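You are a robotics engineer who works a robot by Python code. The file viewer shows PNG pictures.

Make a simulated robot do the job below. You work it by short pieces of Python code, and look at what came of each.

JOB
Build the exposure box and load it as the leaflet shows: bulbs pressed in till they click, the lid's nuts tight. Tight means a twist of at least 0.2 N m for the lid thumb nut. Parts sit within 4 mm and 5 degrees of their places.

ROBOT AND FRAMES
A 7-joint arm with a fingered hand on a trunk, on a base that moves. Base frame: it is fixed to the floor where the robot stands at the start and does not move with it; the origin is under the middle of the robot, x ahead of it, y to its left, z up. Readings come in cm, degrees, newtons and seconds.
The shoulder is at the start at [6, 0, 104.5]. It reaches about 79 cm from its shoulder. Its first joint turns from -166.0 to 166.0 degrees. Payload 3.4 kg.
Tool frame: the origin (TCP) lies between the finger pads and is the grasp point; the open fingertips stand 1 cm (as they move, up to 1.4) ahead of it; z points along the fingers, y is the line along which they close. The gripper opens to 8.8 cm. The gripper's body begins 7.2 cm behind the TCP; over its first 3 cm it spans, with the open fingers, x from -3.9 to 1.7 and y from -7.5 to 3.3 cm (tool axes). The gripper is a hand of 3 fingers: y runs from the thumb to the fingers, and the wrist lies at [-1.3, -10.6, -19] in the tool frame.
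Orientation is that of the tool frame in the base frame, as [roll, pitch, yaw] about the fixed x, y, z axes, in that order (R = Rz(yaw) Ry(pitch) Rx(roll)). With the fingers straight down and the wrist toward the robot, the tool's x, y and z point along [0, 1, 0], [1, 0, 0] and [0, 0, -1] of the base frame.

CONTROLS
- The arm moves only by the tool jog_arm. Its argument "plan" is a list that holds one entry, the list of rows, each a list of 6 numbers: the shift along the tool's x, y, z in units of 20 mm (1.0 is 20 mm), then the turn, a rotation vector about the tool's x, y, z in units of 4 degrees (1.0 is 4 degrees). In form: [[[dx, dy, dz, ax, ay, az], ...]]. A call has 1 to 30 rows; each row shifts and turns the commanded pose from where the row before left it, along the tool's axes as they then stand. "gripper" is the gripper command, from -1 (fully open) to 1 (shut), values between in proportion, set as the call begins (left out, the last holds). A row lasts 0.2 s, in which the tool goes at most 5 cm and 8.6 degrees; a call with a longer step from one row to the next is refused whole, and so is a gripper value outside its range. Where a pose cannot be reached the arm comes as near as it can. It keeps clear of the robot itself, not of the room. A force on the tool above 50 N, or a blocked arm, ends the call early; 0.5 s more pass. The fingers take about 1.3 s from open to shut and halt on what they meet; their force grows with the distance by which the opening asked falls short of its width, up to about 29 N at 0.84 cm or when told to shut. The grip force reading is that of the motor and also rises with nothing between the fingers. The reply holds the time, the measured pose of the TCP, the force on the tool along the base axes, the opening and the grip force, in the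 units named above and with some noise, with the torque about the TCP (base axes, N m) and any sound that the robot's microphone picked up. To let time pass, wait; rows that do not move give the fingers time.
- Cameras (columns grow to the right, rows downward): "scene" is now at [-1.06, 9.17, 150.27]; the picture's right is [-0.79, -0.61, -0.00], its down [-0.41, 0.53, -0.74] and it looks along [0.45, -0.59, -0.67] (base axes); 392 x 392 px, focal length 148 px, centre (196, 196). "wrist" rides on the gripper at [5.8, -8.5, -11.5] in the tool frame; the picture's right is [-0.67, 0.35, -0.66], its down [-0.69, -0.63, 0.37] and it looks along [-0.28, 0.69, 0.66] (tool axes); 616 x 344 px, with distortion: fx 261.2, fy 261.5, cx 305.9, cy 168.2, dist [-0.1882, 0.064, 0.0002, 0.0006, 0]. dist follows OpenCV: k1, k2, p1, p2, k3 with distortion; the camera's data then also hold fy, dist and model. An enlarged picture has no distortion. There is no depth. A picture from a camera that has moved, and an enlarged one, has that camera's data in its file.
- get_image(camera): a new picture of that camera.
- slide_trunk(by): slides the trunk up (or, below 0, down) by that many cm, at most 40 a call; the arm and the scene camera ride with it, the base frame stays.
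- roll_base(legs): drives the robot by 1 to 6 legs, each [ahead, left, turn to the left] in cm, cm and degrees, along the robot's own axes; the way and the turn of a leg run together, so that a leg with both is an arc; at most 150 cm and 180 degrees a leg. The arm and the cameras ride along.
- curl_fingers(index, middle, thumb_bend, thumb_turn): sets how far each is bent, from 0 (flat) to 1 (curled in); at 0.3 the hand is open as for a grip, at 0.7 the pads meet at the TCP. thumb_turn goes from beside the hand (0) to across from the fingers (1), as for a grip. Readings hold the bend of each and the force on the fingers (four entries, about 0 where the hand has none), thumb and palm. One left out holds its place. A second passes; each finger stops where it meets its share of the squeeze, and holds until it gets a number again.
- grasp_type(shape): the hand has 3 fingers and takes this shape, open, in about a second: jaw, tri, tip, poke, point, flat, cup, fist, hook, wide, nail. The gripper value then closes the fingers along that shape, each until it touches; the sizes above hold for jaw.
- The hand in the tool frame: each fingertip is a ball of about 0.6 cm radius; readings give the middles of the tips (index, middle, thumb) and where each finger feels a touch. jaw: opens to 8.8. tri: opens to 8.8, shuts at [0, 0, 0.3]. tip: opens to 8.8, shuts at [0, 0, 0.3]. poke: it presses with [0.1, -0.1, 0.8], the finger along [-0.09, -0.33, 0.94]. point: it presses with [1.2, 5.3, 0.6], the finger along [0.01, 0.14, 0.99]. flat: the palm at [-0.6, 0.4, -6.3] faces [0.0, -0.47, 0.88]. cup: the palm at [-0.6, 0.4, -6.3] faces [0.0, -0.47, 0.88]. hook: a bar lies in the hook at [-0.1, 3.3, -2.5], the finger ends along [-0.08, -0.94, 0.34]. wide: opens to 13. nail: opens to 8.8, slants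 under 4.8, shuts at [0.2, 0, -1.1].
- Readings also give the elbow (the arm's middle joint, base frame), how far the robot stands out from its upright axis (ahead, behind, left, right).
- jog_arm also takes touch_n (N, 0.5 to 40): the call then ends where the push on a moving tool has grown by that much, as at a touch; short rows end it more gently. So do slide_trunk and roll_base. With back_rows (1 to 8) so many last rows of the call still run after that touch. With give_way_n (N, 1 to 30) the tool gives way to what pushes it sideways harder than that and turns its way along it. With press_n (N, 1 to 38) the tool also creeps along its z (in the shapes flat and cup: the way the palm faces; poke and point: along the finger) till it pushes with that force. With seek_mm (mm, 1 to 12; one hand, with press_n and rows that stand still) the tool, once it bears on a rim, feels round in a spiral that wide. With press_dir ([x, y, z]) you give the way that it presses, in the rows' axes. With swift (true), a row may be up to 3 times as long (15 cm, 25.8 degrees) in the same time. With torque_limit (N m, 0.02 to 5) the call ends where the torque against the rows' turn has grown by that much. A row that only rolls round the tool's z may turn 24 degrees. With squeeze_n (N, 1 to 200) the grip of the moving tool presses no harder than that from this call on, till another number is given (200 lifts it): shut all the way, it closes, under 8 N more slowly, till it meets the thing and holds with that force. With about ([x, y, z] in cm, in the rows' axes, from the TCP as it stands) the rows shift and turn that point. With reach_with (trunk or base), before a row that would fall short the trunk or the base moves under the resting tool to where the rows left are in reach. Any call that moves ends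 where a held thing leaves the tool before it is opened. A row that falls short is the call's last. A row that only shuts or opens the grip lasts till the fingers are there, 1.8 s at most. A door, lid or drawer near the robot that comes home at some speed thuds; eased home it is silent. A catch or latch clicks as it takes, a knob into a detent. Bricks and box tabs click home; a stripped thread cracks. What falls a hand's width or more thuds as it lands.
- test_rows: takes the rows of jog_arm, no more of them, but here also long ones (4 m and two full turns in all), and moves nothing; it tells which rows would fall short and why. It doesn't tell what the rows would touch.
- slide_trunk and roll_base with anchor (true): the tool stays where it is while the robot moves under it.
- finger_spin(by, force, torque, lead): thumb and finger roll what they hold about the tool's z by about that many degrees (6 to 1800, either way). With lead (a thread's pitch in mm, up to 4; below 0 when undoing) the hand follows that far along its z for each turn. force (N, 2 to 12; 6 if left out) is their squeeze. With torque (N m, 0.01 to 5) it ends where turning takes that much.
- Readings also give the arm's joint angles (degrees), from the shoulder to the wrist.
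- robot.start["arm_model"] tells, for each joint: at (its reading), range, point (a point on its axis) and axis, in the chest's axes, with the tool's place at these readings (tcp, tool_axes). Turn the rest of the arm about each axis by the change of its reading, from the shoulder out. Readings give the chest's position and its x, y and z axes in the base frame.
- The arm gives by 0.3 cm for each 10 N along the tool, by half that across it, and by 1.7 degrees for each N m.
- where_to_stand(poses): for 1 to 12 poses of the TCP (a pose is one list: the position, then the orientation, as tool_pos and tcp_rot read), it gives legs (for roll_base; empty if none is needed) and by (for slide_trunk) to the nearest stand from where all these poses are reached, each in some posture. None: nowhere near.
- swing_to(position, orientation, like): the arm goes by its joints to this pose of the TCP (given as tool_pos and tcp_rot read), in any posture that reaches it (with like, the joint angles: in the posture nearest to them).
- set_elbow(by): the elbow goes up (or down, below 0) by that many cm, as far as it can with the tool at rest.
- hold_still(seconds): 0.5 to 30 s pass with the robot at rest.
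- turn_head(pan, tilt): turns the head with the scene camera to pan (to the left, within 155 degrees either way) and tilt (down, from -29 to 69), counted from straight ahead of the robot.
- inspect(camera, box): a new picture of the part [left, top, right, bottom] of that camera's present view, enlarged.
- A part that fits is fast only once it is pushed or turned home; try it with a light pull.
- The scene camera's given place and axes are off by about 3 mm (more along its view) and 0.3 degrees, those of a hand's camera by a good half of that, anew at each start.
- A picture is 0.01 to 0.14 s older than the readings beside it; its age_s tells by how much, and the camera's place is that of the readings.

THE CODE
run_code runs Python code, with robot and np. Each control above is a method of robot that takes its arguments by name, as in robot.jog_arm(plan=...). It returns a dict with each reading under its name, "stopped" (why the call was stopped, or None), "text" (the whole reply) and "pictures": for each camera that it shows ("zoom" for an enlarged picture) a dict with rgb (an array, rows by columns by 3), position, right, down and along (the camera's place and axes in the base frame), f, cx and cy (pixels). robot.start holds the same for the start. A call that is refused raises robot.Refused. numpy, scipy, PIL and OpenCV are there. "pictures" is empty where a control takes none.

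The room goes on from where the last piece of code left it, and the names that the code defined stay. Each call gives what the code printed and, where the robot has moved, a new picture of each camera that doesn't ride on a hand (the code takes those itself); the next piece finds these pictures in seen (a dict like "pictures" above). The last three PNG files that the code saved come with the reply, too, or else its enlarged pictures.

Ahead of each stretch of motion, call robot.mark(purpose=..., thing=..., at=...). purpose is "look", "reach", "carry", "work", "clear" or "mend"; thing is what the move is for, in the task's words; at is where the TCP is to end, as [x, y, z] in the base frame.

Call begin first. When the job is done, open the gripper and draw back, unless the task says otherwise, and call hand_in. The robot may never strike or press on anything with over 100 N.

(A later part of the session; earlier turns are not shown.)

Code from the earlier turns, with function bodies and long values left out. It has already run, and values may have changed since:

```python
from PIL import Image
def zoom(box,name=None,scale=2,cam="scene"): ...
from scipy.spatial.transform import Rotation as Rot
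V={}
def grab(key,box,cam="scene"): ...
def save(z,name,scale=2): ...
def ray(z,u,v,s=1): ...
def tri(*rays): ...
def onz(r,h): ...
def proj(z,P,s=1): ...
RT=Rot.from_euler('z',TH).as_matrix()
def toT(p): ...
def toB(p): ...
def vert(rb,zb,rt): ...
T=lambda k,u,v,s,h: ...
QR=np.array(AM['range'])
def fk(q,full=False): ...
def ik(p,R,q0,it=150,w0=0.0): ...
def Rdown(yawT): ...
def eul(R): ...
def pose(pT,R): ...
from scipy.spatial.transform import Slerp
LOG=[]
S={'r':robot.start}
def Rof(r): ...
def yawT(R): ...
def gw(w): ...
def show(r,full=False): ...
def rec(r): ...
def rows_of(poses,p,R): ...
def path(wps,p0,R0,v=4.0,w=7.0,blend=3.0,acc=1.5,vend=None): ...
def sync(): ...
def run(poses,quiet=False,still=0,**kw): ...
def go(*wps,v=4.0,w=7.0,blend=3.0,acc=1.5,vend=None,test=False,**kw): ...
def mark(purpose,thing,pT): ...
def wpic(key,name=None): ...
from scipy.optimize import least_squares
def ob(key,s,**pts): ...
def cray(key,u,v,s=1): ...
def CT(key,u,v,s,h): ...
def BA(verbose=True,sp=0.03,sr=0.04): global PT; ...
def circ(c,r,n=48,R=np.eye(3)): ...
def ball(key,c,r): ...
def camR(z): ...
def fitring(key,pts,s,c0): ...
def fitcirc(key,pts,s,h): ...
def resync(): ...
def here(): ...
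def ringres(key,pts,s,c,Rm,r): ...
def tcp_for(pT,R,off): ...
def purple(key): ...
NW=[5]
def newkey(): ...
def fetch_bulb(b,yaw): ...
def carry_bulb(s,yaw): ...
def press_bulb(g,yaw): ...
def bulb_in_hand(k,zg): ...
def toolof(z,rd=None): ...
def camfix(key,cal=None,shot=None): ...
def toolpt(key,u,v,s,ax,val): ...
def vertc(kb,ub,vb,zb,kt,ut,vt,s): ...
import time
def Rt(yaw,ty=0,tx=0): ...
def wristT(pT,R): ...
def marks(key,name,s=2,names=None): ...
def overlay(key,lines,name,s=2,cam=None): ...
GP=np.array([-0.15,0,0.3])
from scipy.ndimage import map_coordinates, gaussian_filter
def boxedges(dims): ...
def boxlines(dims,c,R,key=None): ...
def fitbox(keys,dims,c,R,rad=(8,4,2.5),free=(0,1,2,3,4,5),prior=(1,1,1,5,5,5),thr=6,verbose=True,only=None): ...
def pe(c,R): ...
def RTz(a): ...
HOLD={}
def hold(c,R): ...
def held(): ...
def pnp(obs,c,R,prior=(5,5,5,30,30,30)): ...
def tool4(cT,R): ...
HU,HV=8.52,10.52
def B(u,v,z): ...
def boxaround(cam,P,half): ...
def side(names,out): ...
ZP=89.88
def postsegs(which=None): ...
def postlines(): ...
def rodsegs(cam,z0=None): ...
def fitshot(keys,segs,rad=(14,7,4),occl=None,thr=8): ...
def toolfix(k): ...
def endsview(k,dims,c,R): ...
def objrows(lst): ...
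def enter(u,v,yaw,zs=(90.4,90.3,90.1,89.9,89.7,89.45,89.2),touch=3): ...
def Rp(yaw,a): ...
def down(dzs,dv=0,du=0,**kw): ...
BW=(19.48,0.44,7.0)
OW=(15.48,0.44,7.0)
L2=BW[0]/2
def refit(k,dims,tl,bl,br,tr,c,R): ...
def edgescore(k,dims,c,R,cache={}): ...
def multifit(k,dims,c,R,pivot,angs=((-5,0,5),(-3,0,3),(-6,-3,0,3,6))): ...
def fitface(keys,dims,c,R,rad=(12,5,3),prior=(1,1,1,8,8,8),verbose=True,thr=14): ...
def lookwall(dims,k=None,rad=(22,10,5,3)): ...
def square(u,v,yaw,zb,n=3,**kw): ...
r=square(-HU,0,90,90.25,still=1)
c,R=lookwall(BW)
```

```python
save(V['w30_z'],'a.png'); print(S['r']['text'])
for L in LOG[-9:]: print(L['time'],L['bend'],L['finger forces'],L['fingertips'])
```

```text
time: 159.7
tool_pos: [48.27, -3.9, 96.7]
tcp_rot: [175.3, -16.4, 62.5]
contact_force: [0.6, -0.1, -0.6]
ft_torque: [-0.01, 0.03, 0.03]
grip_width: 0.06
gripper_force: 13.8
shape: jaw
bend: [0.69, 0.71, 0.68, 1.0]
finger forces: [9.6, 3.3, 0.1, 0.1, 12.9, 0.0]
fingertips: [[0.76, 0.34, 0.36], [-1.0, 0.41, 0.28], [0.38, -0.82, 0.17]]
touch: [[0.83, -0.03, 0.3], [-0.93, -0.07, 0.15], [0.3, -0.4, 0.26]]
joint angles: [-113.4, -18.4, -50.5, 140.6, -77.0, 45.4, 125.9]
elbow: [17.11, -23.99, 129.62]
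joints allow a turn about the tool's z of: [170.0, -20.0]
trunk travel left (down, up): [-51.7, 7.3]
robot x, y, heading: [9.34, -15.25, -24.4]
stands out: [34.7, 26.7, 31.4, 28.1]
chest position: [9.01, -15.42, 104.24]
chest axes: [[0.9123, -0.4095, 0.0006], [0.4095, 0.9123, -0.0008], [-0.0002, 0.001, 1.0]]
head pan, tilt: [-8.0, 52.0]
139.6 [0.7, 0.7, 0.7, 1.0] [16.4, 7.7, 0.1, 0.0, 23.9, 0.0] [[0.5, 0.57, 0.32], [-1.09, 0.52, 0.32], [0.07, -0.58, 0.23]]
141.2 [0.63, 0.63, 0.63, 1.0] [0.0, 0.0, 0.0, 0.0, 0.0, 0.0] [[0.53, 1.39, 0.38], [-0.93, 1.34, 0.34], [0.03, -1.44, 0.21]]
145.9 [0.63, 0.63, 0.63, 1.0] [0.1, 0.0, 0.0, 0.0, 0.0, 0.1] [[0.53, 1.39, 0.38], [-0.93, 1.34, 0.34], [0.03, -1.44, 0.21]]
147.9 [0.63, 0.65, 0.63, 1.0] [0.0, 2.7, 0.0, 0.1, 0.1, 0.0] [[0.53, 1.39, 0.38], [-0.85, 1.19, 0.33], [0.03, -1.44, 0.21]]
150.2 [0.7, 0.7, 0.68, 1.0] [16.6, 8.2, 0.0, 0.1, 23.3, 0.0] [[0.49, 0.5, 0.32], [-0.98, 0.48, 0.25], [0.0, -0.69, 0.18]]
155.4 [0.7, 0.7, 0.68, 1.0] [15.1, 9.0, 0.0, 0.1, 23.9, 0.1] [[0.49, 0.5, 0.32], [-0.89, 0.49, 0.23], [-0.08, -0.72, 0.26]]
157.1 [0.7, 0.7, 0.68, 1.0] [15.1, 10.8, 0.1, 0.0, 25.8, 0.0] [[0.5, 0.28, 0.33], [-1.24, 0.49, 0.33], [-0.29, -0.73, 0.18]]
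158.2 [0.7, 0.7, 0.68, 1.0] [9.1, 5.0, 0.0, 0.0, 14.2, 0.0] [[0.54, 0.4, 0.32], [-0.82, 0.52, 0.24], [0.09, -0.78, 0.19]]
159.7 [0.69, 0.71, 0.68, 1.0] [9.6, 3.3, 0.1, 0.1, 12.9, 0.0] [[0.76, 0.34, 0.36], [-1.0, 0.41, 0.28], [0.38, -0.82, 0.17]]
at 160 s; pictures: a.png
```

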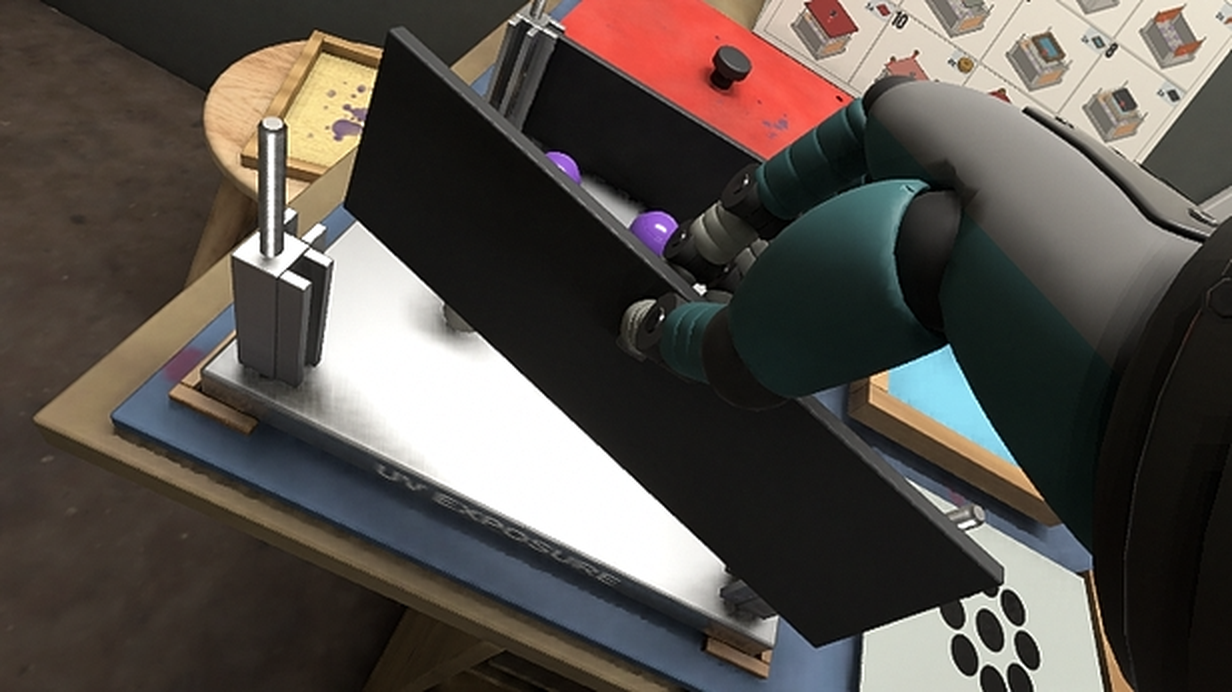

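```python
ims=[]
for i in range(4):
    r=robot.get_image(camera='wrist'); w=r['pictures']['wrist']; ims.append(w['rgb']); print(w['age_s'],w['position']); time.sleep(0.15)
Image.fromarray(np.vstack([np.hstack(ims[:2]),np.hstack(ims[2:])])).save('a.png')
```

```text
0.101 [ 41.05   2.71 108.34]
0.101 [ 41.05   2.71 108.34]
0.101 [ 41.05   2.71 108.34]
0.101 [ 41.05   2.71 108.34]
at 160 s; pictures: a.png
```

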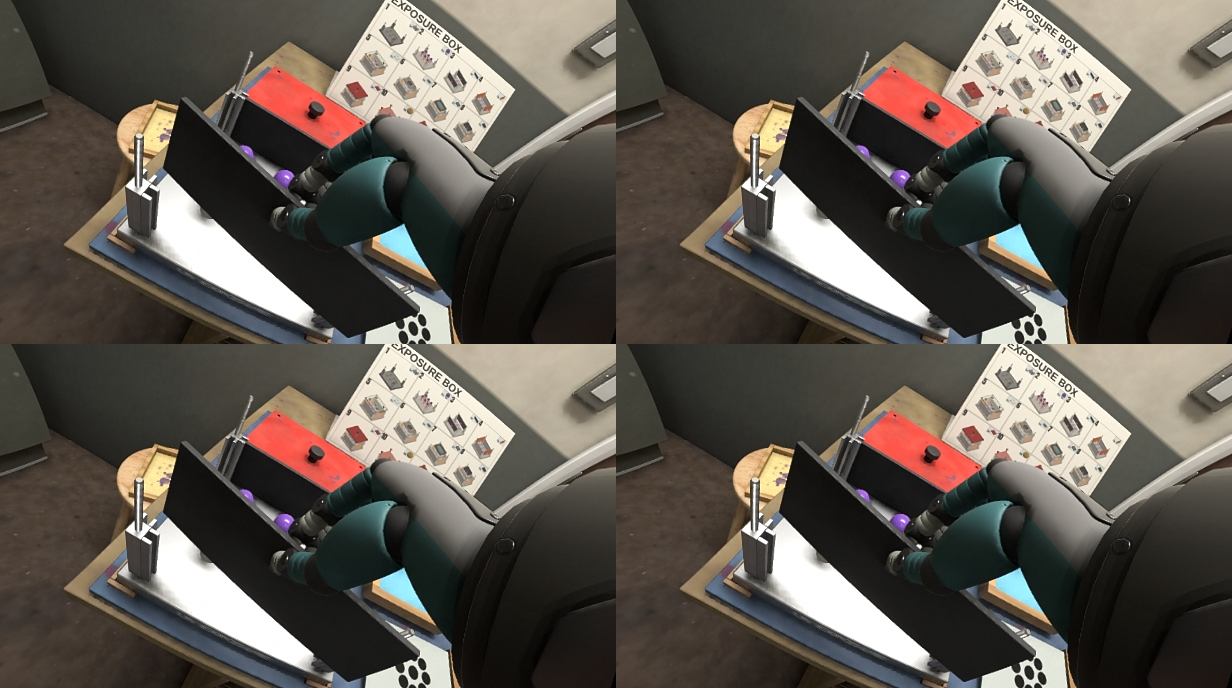

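```python
r=rec(robot.curl_fingers(index=0.725,middle=0.712,thumb_bend=0.725)); show(r); print(r['bend'],r['finger forces'],r['fingertips'])
resync(); wpic('w31'); z=grab('w31_z',[130,90,420,344],'wrist'); NW[0]=31; save(z,'a.png')
```

```text
t160.6 T [-9.02 -0.51 96.69] yaw -4.4 z [0.097, 0.277, -0.956] F [ 0.35 -0.28  0.1 ] M [0.   0.01 0.03] w 0.07 gf 6.0 stop: None | mean force: [0.06, 0.02, -0.89] / touch: [[0.67, 0.29, 0.36], [-0.78, 0.07, 0.2], [0.1, -0.3, 0.3]]
[0.67, 0.71, 0.7, 1.0] [2.2, 3.2, 0.0, 0.1, 5.5, 0.1] [[0.72, 0.68, 0.39], [-0.97, 0.53, 0.16], [0.19, -0.71, 0.25]]
at 161 s; pictures: scene, a.png
```

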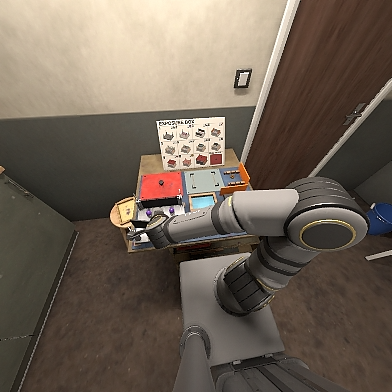

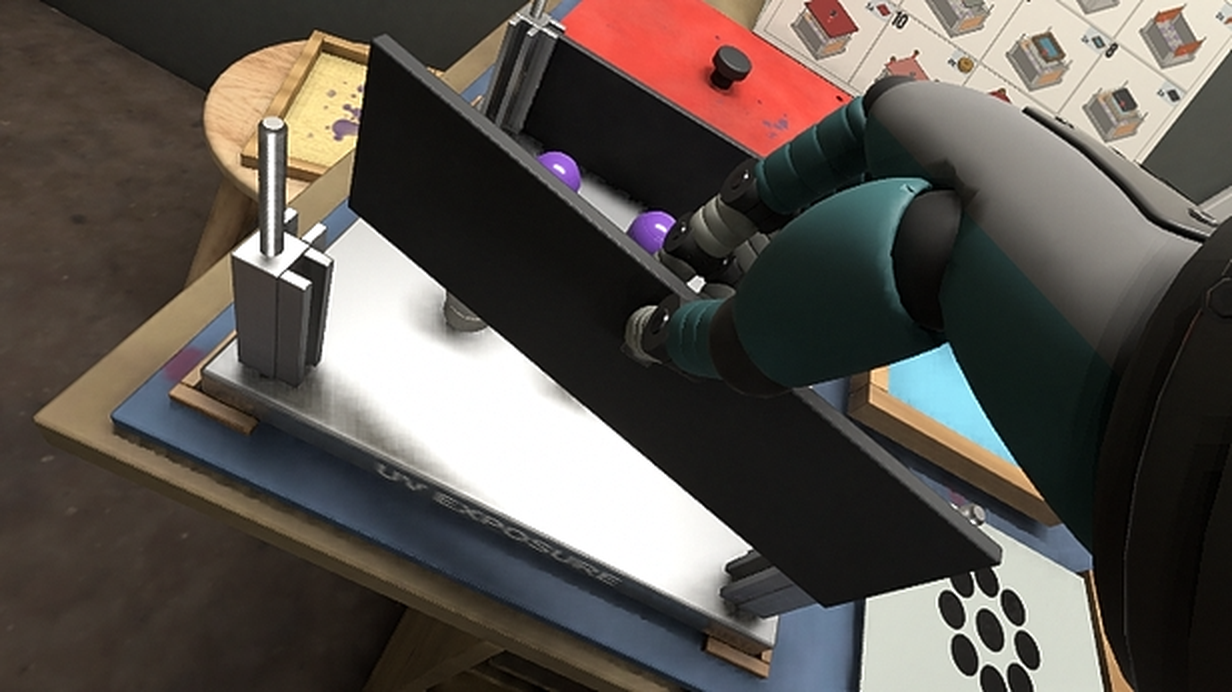

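```python
c,R=refit('w31',BW,(372,41),(349,207),(828,607),(1001,565),toB([-9.1,-0.5,93.9]),Rp(80,0))
r=rec(robot.hold_still(seconds=0.5)); show(r); print(r['bend'],r['finger forces'],r['fingertips'])
resync(); wpic('w32'); z=grab('w32_z',[130,90,420,344],'wrist'); NW[0]=32
overlay('w32_z',boxlines(BW,*held(),'w32_z'),'a.png')
```

```text
pnp res 0.85
fit n 198 inl 199 dx [ 0.04  0.02  0.01  0.34 -0.06 -0.13]
c [-8.89 -0.39 93.74] rpy(T) [-1.09 -0.65 77.31] [-6.68  9.13 90.35] [-10.96  -9.87  90.13]
[-0.68 -0.1   2.78] [-179.02  -16.28    8.64]
t161.1 T [-9.02 -0.51 96.69] yaw -4.4 z [0.097, 0.277, -0.956] F [-0.04  0.09 -1.4 ] M [-0.01  0.02 -0.01] w 0.07 gf 5.3 stop: None | mean force: [-0.11, 0.27, -0.81] / touch: [[0.73, 0.27, 0.44], [-0.8, 0.08, 0.21], [0.11, -0.3, 0.27]]
[0.67, 0.71, 0.7, 1.0] [2.4, 3.2, 0.0, 0.0, 5.4, 0.0] [[0.72, 0.68, 0.39], [-0.97, 0.53, 0.16], [0.19, -0.71, 0.25]]
at 161 s; pictures: scene, a.png
```

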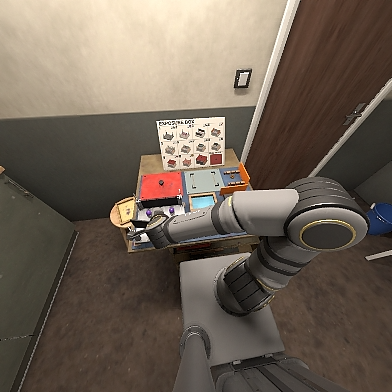

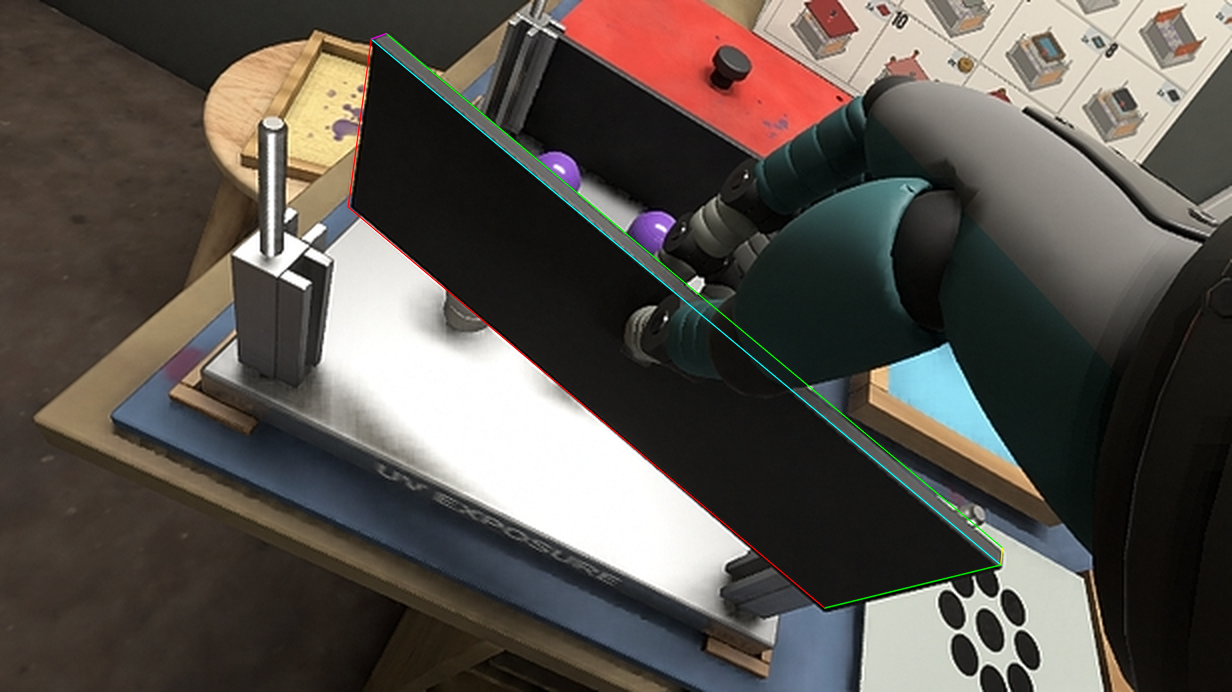

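```python
c,R=fitface(['w32_z'],BW,*held(),rad=(5,3)); hold(c,R)
r=square(-HU,0,90,90.35,n=4,still=1); print(r['fingertips'],r['finger forces'])
c,R=lookwall(BW,rad=(10,5,3)); print(B(-HU,0,0))
```

```text
face n 203 inl 197 dx [-0.02  0.01 -0.02  0.    0.23 -0.58]
t162.7 T [-9.06 -0.55 96.66] yaw 9.2 z [0.017, 0.279, -0.96] F [-1.13  0.8  -1.1 ] M [0.03 0.01 0.01] w 0.07 gf 5.2 stop: None | touch: [[0.71, 0.29, 0.36], [-0.81, 0.05, 0.17], [0.06, -0.28, 0.36]] / joints allow a turn about the tool's z of: [180.0, -40.0]
[[0.72, 0.68, 0.39], [-0.97, 0.53, 0.16], [0.19, -0.71, 0.25]] [2.3, 3.1, 0.1, 0.0, 5.4, 0.1]
face n 202 inl 198 dx [ 0.01 -0.   -0.   -0.13  0.02 -0.28]
shot w33 [-0.11 -0.   -0.12  0.   -0.01 -0.18] n 167 inl 153
face n 322 inl 305 dx [ 0.01  0.03  0.02  0.1   0.04 -0.07]
w33 c [-9.19 -0.44 93.88] rpy(T) [-0.33  0.4  90.05] bottom ends [-9.17  9.28 90.31] [ -9.16 -10.2   90.45]
  hold [-0.68 -0.14  2.78] [-179.32  -16.59    9.61]
[-9.12 -0.54  0.  ]
at 163 s; pictures: scene, a.png
```

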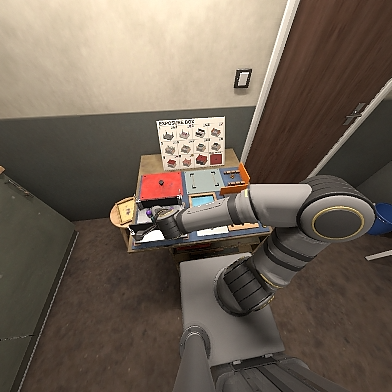

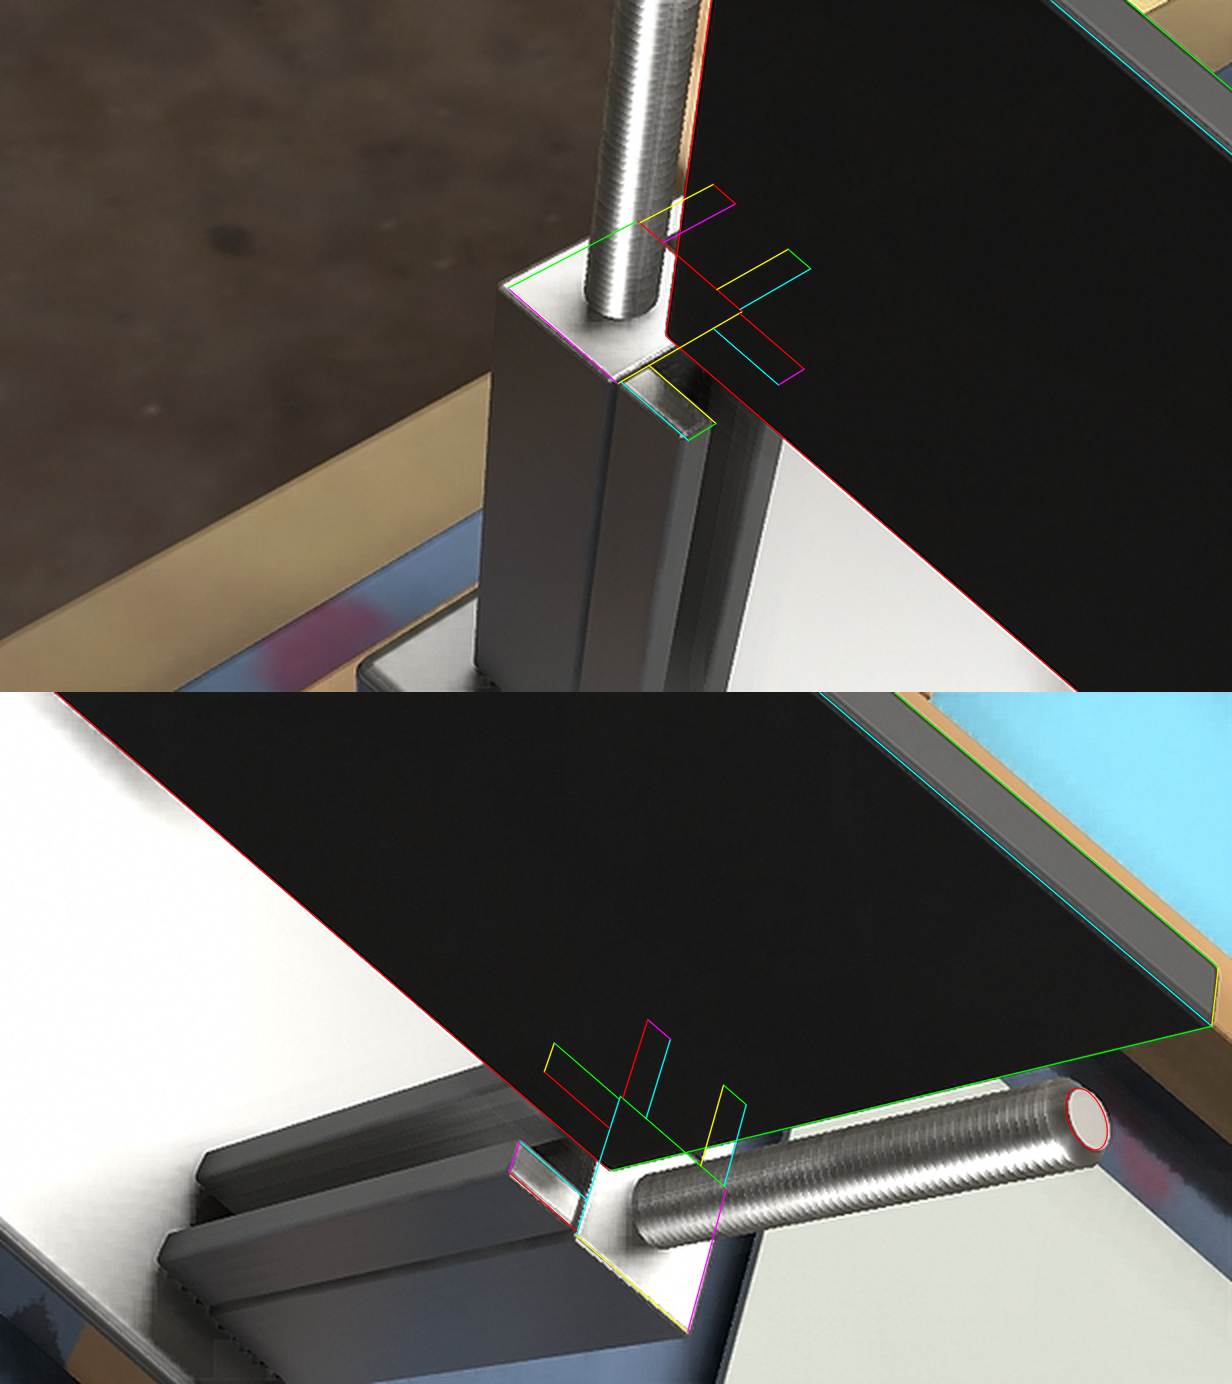

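```python
mark('work','black wall',[-9.05,-0.55,89.2])
r=down([0.1,0.25,0.45,0.65,0.9,1.2,1.5],dv=-0.07,du=0.05,touch_n=3)
c,R=lookwall(BW,rad=(14,6,3))
```

```text
t164.5 T [-9.05 -0.68 95.18] yaw 9.2 z [0.017, 0.279, -0.96] F [ 0.27  1.11 -1.6 ] M [-0.02  0.   -0.01] w 0.07 gf 5.7 stop: None | touch: [[0.75, 0.28, 0.49], [-0.77, 0.04, 0.18], [0.11, -0.27, 0.31]] / joints allow a turn about the tool's z of: [190.0, -10.0]
face n 201 inl 190 dx [-0.02 -0.03 -0.02 -0.23 -0.2   0.22]
shot w34 [-0.07 -0.03 -0.13  0.01 -0.01 -0.03] n 164 inl 152
face n 328 inl 291 dx [ 0.01  0.03  0.01  0.04  0.12 -0.14]
w34 c [-9.14 -0.58 92.37] rpy(T) [-0.53  0.25 90.02] bottom ends [-9.11  9.15 88.83] [ -9.1  -10.33  88.92]
  hold [-0.69 -0.13  2.78] [-179.5   -16.51    9.53]
at 165 s; pictures: scene, a.png
```

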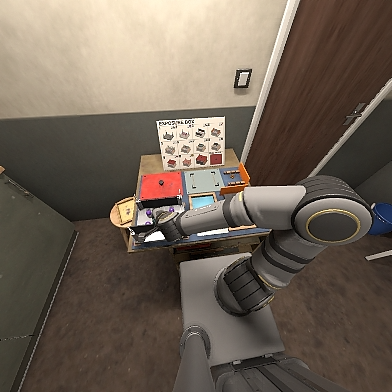

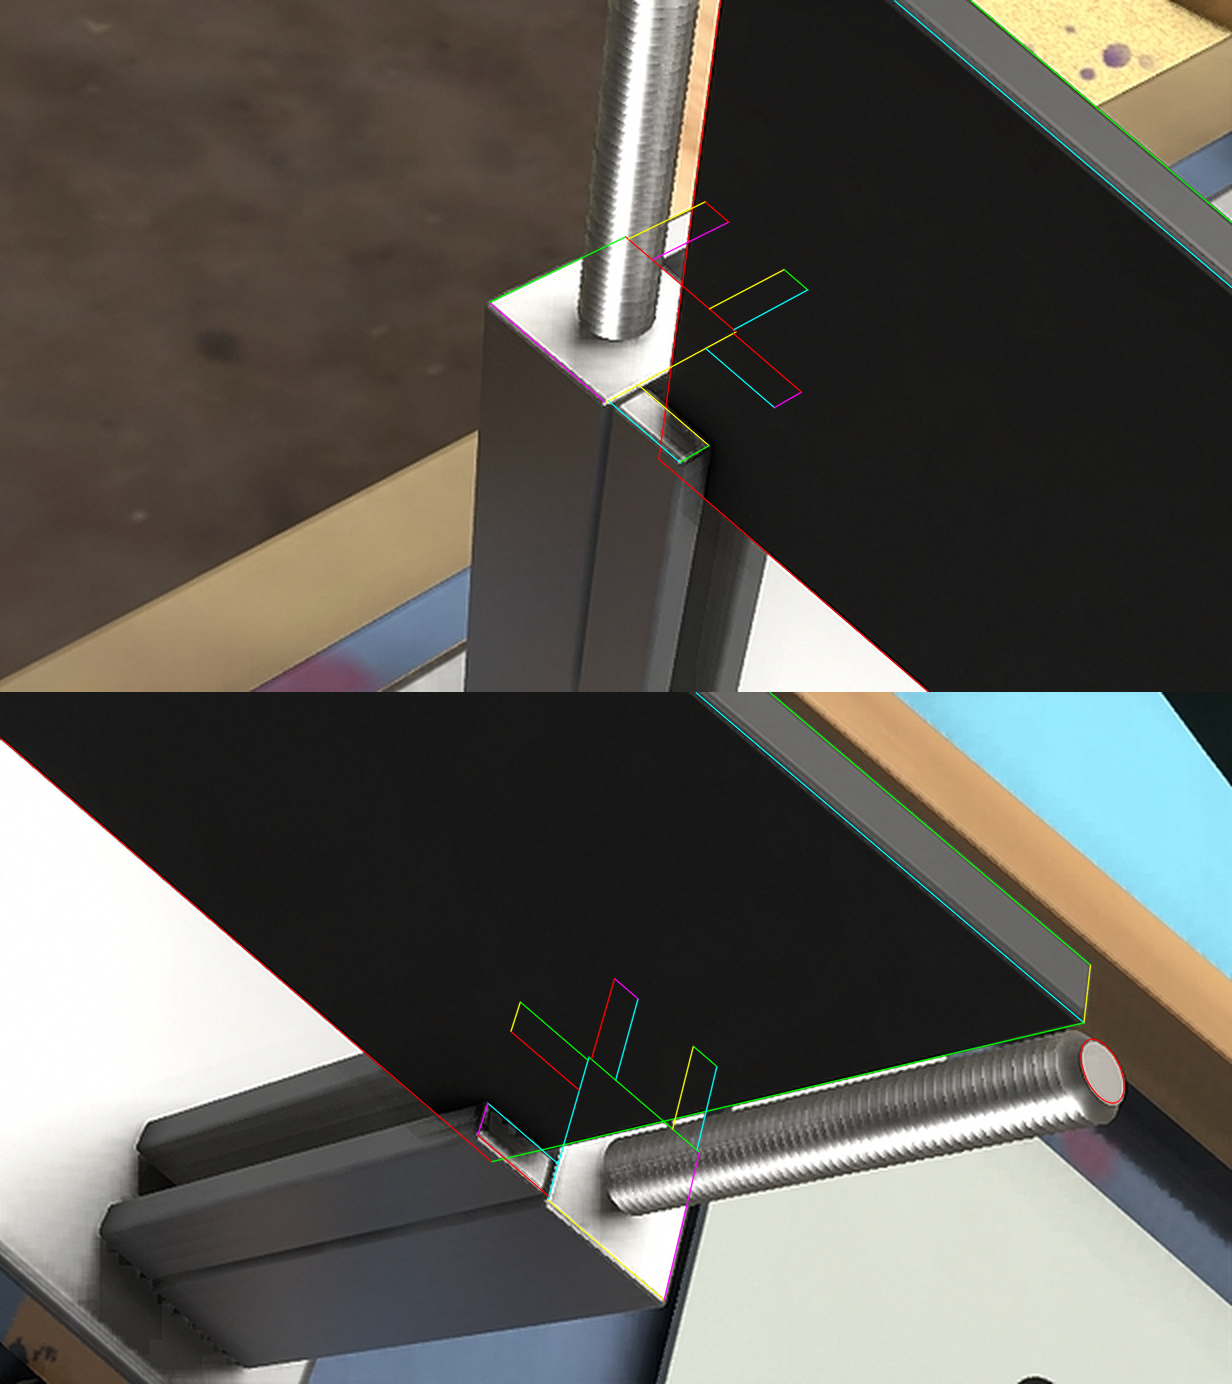

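```python
h=here(); dz=[0.3,0.7,1.2,1.7,2.2,2.7,3.2,3.7,4.2,4.7,5.2,5.55,5.8,6.0]
print(robot.test_rows(plan=[rows_of([(toB(h+[0,0,-d]),S['R']) for d in dz],S['p'],S['R'])])['text'])
r=down(dz,dv=0.04,touch_n=7); print(r['joint angles'],r['finger forces'])
resync(); wpic('w35'); NW[0]=35; z=grab('w35_z',[130,90,420,344],'wrist'); overlay('w35_z',postlines(),'a.png')
```

```text
every row is in reach
fingertips at the last pose, as now bent (base frame): [[49.0, -3.4, 89.0], [48.4, -4.9, 88.8], [47.5, -3.6, 88.9]]
t167.8 T [-8.99 -0.54 89.29] yaw 9.2 z [0.017, 0.279, -0.96] F [-0.22  0.01 -1.3 ] M [-0.01 -0.    0.01] w 0.07 gf 5.2 stop: None | touch: [[0.64, 0.35, 0.37], [-0.82, -0.04, 0.16], [0.11, -0.28, 0.33]] / joints allow a turn about the tool's z of: [0.0, 0.0]
[-117.1, -1.1, -65.5, 146.8, -112.6, 18.4, 154.5] [2.3, 3.0, 0.0, 0.0, 5.3, 0.1]
at 168 s; pictures: scene, a.png
```

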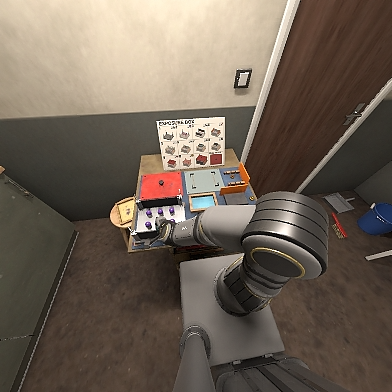

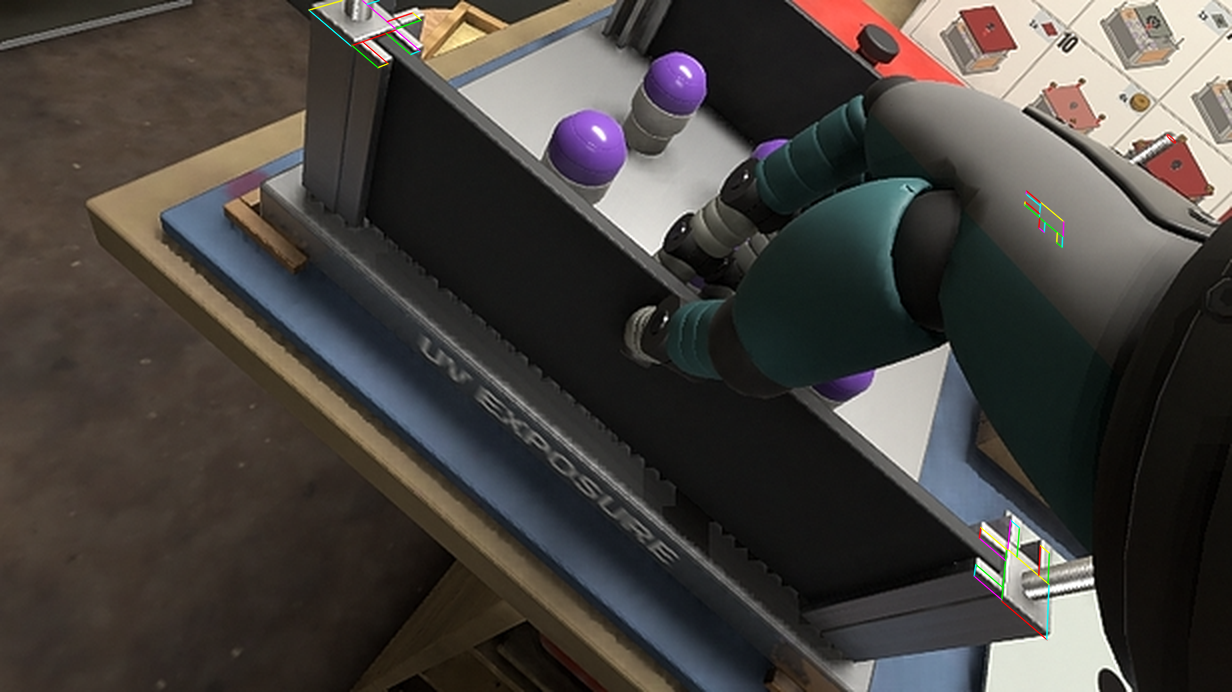

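```python
h=here(); R0=S['R']
mark('clear','black wall',h+[0,0,8])
run([],still=1,gripper=gw(2.0),quiet=True)
Ro=Rt(1.3,15); g=tcp_for([12.78,-41.16,86.3],Ro,GP)
mark('reach','orange wall',g)
wp=[(h+[0,0,9],R0),([0,-18,99.5],Rt(4,15)),([12,-39,96],Ro),(g+[0,0,6],Ro),(g+[0,0,3.4],Ro)]
go(*wp,test=True)
r=go(*wp,blend=3); print(resync()-g,r['fingertips'],r['joint angles'])
wpic('w36'); NW[0]=36; z=grab('w36_z',[130,90,420,344],'wrist')
c,R=fitface(['w36_z'],OW,toB([12.78,-41.16,84.25]),RTz(91.3),rad=(6,3),prior=(1,1,.1,.2,.2,3)); print(pe(c,R))
overlay('w36_z',boxlines(OW,c,R,'w36_z'),'a.png'); save(V['w36'],'b.png')
z=grab('s36_box',[130,168,194,246]); save(z,'c.png',3)
```

```text
18 every row is in reach
fingertips at the last pose, as now bent (base frame): [[53.0, -49.9, 89.5], [52.4, -51.2, 89.3], [49.8, -49.1, 89.5]]
t173.9 T [ 12.66 -41.18  89.8 ] yaw 1.5 z [-0.013, 0.264, -0.965] F [0.05 0.13 1.2 ] M [ 0.02 -0.01 -0.03] w 1.97 gf 0.1 stop: None | joints allow a turn about the tool's z of: [150.0, -90.0]
[-0.11 -0.1   3.19] [[0.51, 1.54, 0.41], [-0.88, 1.5, 0.23], [-0.07, -1.66, 0.21]] [-95.3, -69.2, -98.6, 100.7, -62.6, 39.5, 12.0]
face n 204 inl 194 dx [ 0.13 -0.02 -0.14 -0.09  0.02 -0.02]
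c [ 12.8  -41.03  84.11] rpy(T) [-0.09  0.02 91.28]
at 174 s; pictures: scene, a.png, b.png, c.png
```

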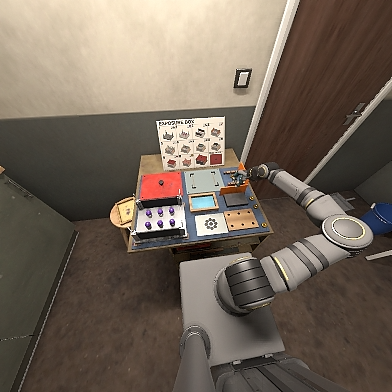

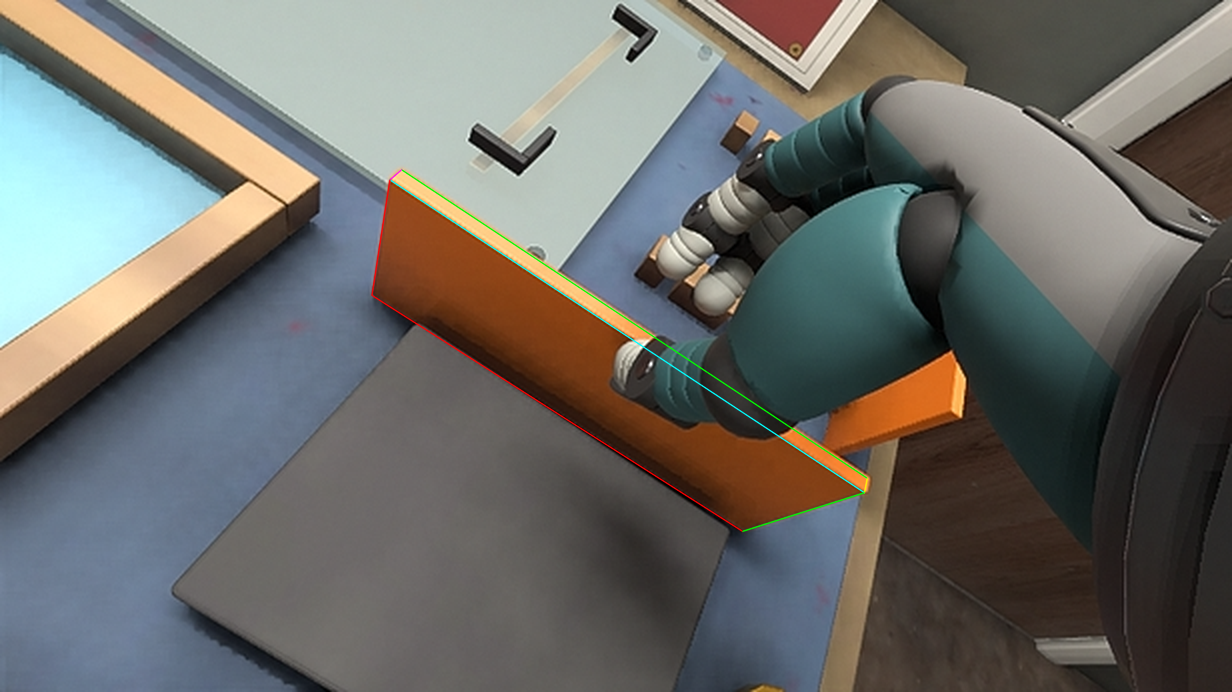

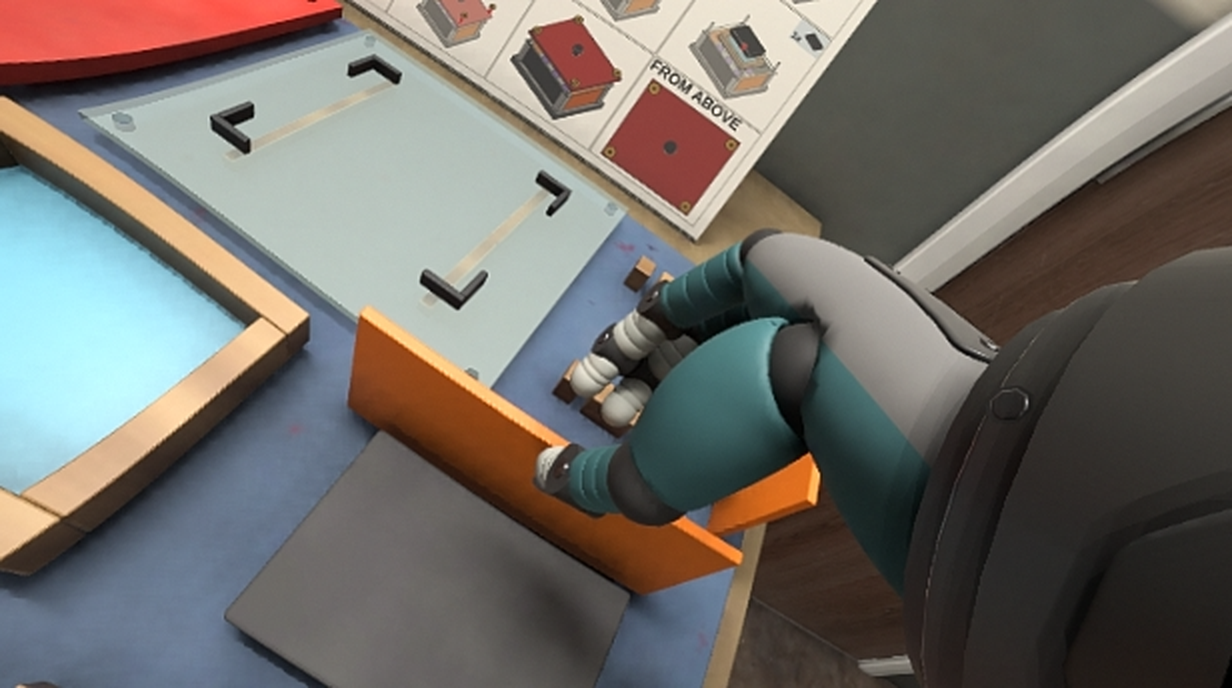

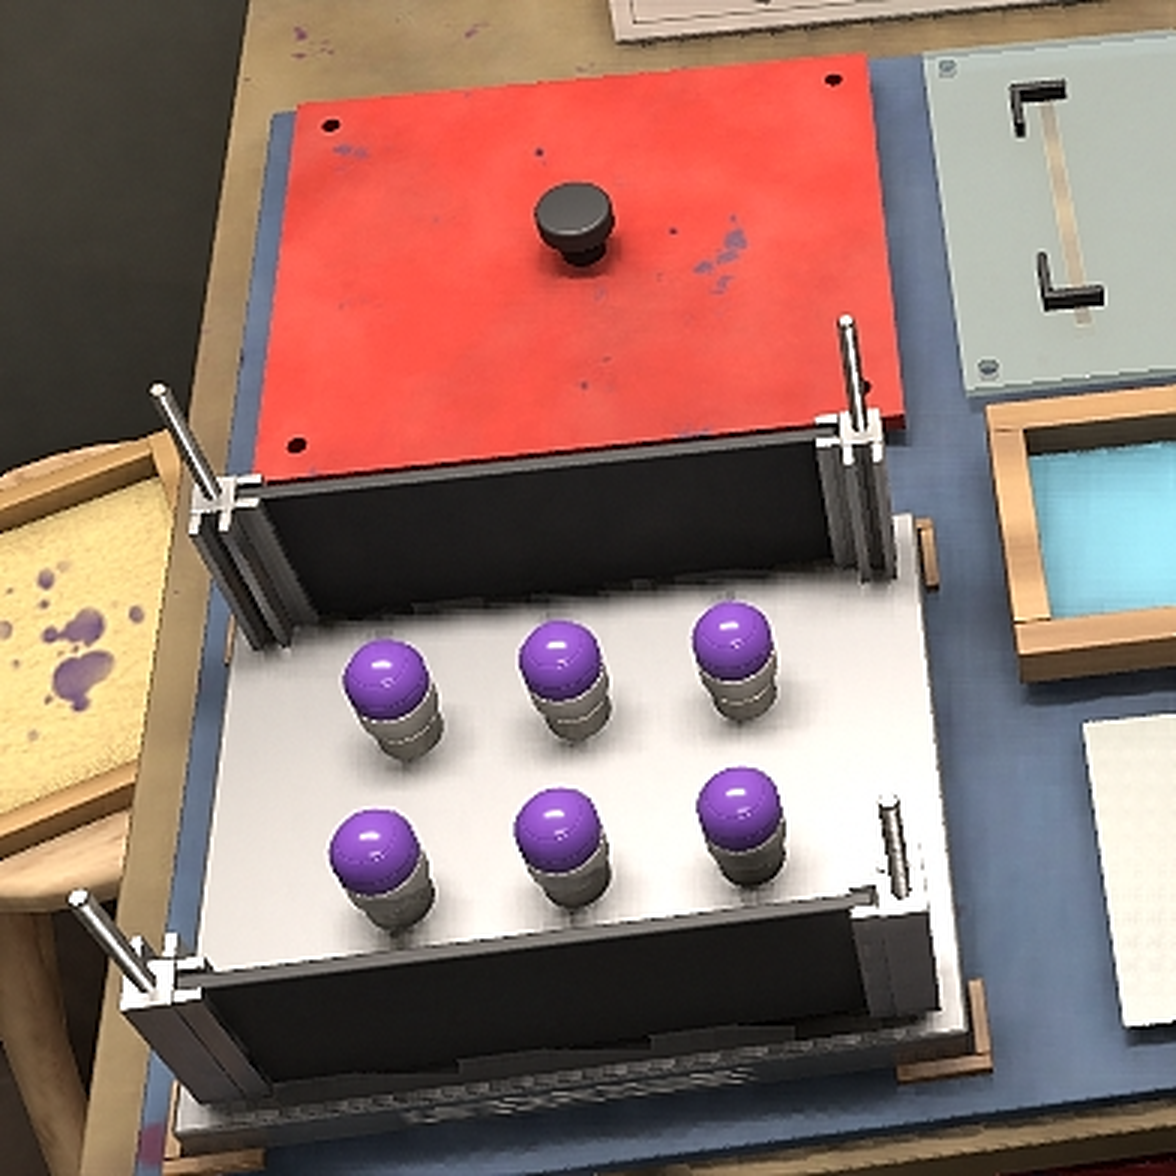

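```python
g=tcp_for([12.8,-41.05,86.15],Ro,GP)
r=go((g,Ro),v=2,squeeze_n=12); print(resync()-g)
r=rec(robot.curl_fingers(index=0.725,middle=0.715,thumb_bend=0.725)); show(r); print(r['bend'],r['finger forces'],r['fingertips'])
resync(); hold(c,R); wpic('w37'); NW[0]=37; z=grab('w37_z',[130,90,420,344],'wrist'); overlay('w37_z',boxlines(OW,c,R,'w37_z'),'a.png')
h=here()
wp=[(h+[0,0,11],Ro),tool4([7,-18,102],RTz(135)),tool4(B(0,HV,100.8),RTz(180))]
go(*wp,test=True)
```

```text
t175.0 T [ 12.89 -40.96  86.51] yaw 1.4 z [-0.003, 0.254, -0.967] F [-0.7  -0.64  0.5 ] M [ 0.   -0.01 -0.02] w 1.97 gf 0.0 stop: None | joints allow a turn about the tool's z of: [150.0, -90.0]
[0.1  0.01 0.02]
t176.4 T [ 12.87 -40.97  86.46] yaw 1.5 z [-0.005, 0.254, -0.967] F [ 0.21 -0.46 -0.4 ] M [ 0.01  0.03 -0.02] w 0.0 gf 10.6 stop: None | mean force: [0.04, -0.2, -0.19] / touch: [[0.58, 0.21, 0.18], [-0.9, 0.09, 0.31], [0.04, -0.29, 0.29]]
[0.71, 0.71, 0.7, 1.0] [5.7, 4.9, 0.0, 0.0, 10.6, 0.0] [[0.48, 0.66, 0.1], [-0.89, 0.46, 0.16], [0.12, -0.74, 0.26]]
19 would fall short: row 18, 19 (row 18: joint 1 at its end (1 is at the shoulder); short by 2.3 cm and 4.0 degrees; another posture of the arm reaches the last pose; with reach_with the robot looks for a place from which the rows are in reach)
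fingertips at the last pose, as now bent (base frame): [[60.3, 3.1, 103.1], [61.5, 2.5, 102.7], [60.1, 1.8, 102.9]]
at 176 s; pictures: scene, a.png
```

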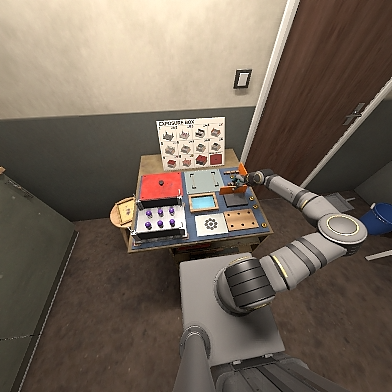

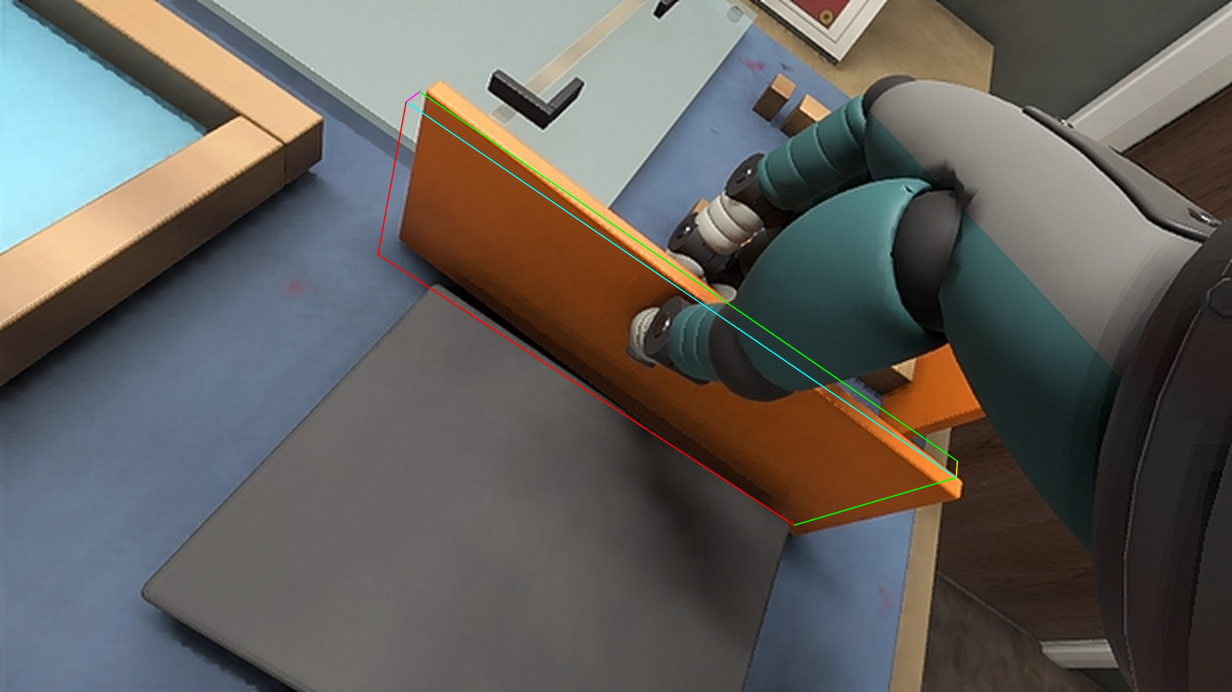

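```python
def chest(r=None):
    r=r or S['r']; A=np.array(r['chest axes']).T; U,_,Vt=np.linalg.svd(A); return np.array(r['chest position']),U@Vt
def fkT(q,full=False):
    cp,cR=chest(); o=fk(q,True)
    return (toT(cp+cR@o[0]),cR@o[1],toT(cp+o[2]@cR.T)) if full else (toT(cp+cR@o[0]),cR@o[1])
def ikT(pT,R,q0):
    cp,cR=chest(); return ik(cR.T@(toB(pT)-cp),cR.T@R,q0)
def family(pT,R,n=150,seed=0):
    rng=np.random.default_rng(seed); out=[]
    for i in range(n):
        q,e=ikT(pT,R,rng.uniform(QR[:,0]*.9,QR[:,1]*.9))
        if e<0.05 and not any(np.abs(q-o).max()<12 for o in out): out.append(q)
    return out
q0=np.array(S['r']['joint angles']); print(q0,fkT(q0)[0],here())
qs,e=ikT(here()+[0,0,13],Ro,q0); print(qs,e)
pT,Rr=tool4(B(0,HV,103),RTz(180)); F=family(pT,Rr)
for q in sorted(F,key=lambda q:np.abs(q-qs).max()):
    P=np.array([fkT(qs+(q-qs)*t)[0] for t in np.linspace(0,1,21)]); d=P[-1]-P[0]; d/=np.linalg.norm(d)
    dev=np.linalg.norm(np.cross(P-P[0],d),axis=1).max(); zmin=min((RT.T@fkT(qs+(q-qs)*t)[1][:,2])[2]*-1 for t in np.linspace(0,1,21))
    print(q.round(0),'elbow',fkT(q,True)[2][3].round(0),'dev %.0f'%dev,'z %.0f..%.0f'%(P[:,2].min(),P[:,2].max()),'tilt %.0f'%np.degrees(np.arccos(zmin)))
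```

```text
[ -97.2  -69.7 -104.2  101.7  -65.1   33.7   12.8] [ 12.94 -41.06  86.41] [ 12.87 -40.99  86.45]
[-94.08 -61.97 -88.6   95.97 -53.65  49.6   10.81] 0.005450452624192114
[-39.  31.  -8.  68.  44.  75. -62.] elbow [-21. -17. 125.] dev 24 z 99..126 tilt 15
[-48.  32. -21.  68.  51.  77. -65.] elbow [-22. -16. 125.] dev 23 z 99..124 tilt 15
[-16.  34.  29.  68.  23.  69. -53.] elbow [-18. -21. 124.] dev 28 z 99..129 tilt 25
[ -18.   33.   25.   68. -155.  -69.  126.] elbow [-18. -21. 125.] dev 47 z 99..149 tilt 78
[-61.  37. -45.  68.  65.  84. -69.] elbow [-23. -13. 124.] dev 20 z 99..122 tilt 15
[ -27.   31.   10.   68. -146.  -71.  122.] elbow [-20. -19. 125.] dev 47 z 99..149 tilt 77
[ -10.   36.   39.   68. -164.  -68.  131.] elbow [-17. -22. 124.] dev 48 z 99..150 tilt 79
[ -58.   36.  -39.   68. -119.  -82.  112.] elbow [-23. -14. 124.] dev 43 z 99..144 tilt 72
[-71.  47. -67.  68.  82.  94. -72.] elbow [-24.  -9. 121.] dev 18 z 99..120 tilt 15
[ -5.  38.  48.  68.   9.  67. -46.] elbow [-16. -23. 123.] dev 29 z 99..131 tilt 31
[ -67.   42.  -56.   68. -107.  -89.  109.] elbow [-24. -11. 123.] dev 42 z 99..142 tilt 71
[ -74.   55.  -80.   68.  -87. -101.  108.] elbow [-25.  -7. 119.] dev 41 z 99..142 tilt 71
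[-75.  59. -85.  68.  99. 104. -72.] elbow [-25.  -7. 118.] dev 17 z 99..119 tilt 15
[  3.  47.  67.  68.  -9.  67. -36.] elbow [-14. -25. 121.] dev 30 z 99..132 tilt 38
[ -75.   66.  -94.   68.  -71. -109.  110.] elbow [-24.  -5. 115.] dev 42 z 99..143 tilt 73
[  6.  54.  79.  68. -22.  69. -30.] elbow [-12. -26. 119.] dev 30 z 99..132 tilt 43
[  6.  67.  97.  68. -44.  75. -20.] elbow [-10. -26. 115.] dev 31 z 99..132 tilt 51
[  5.  73. 104.  68. 127. -78. 164.] elbow [ -9. -26. 113.] dev 44 z 99..148 tilt 132
[  4.  76. 107.  68. -57.  80. -15.] elbow [ -9. -26. 112.] dev 31 z 99..132 tilt 56
[ 105.  -61.   92.   68.  -78. -106.  109.] elbow [-25.  -6. 117.] dev 81 z 99..169 tilt 130
[106. -54. 101.  68.  92. 100. -72.] elbow [-25.  -7. 119.] dev 53 z 99..145 tilt 49
[ 107.  -73.   77.   68.  -60. -115.  112.] elbow [-24.  -5. 113.] dev 86 z 99..169 tilt 139
[107. -73.  77.  68. 120. 115. -68.] elbow [-24.  -5. 113.] dev 58 z 99..145 tilt 54
[110. -46. 115.  68.  80.  93. -72.] elbow [-24. -10. 121.] dev 52 z 99..145 tilt 50
[ -1.  86. 122.  68. -74.  89. -11.] elbow [ -8. -24. 108.] dev 30 z 99..132 tilt 63
[  5.  51.  73.  68. 164. -68. 147.] elbow [-13. -26. 120.] dev 49 z 99..153 tilt 137
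[118. -38. 135.  68.  66.  84. -69.] elbow [-23. -13. 124.] dev 50 z 99..146 tilt 53
[ -8.  95. 137.  68. -91.  99. -10.] elbow [ -8. -21. 105.] dev 31 z 99..133 tilt 70
[ 121.  -36.  140.   68. -118.  -83.  112.] elbow [-23. -14. 124.] dev 72 z 99..167 tilt 115
at 176 s; pictures: none, as the robot has not moved
```

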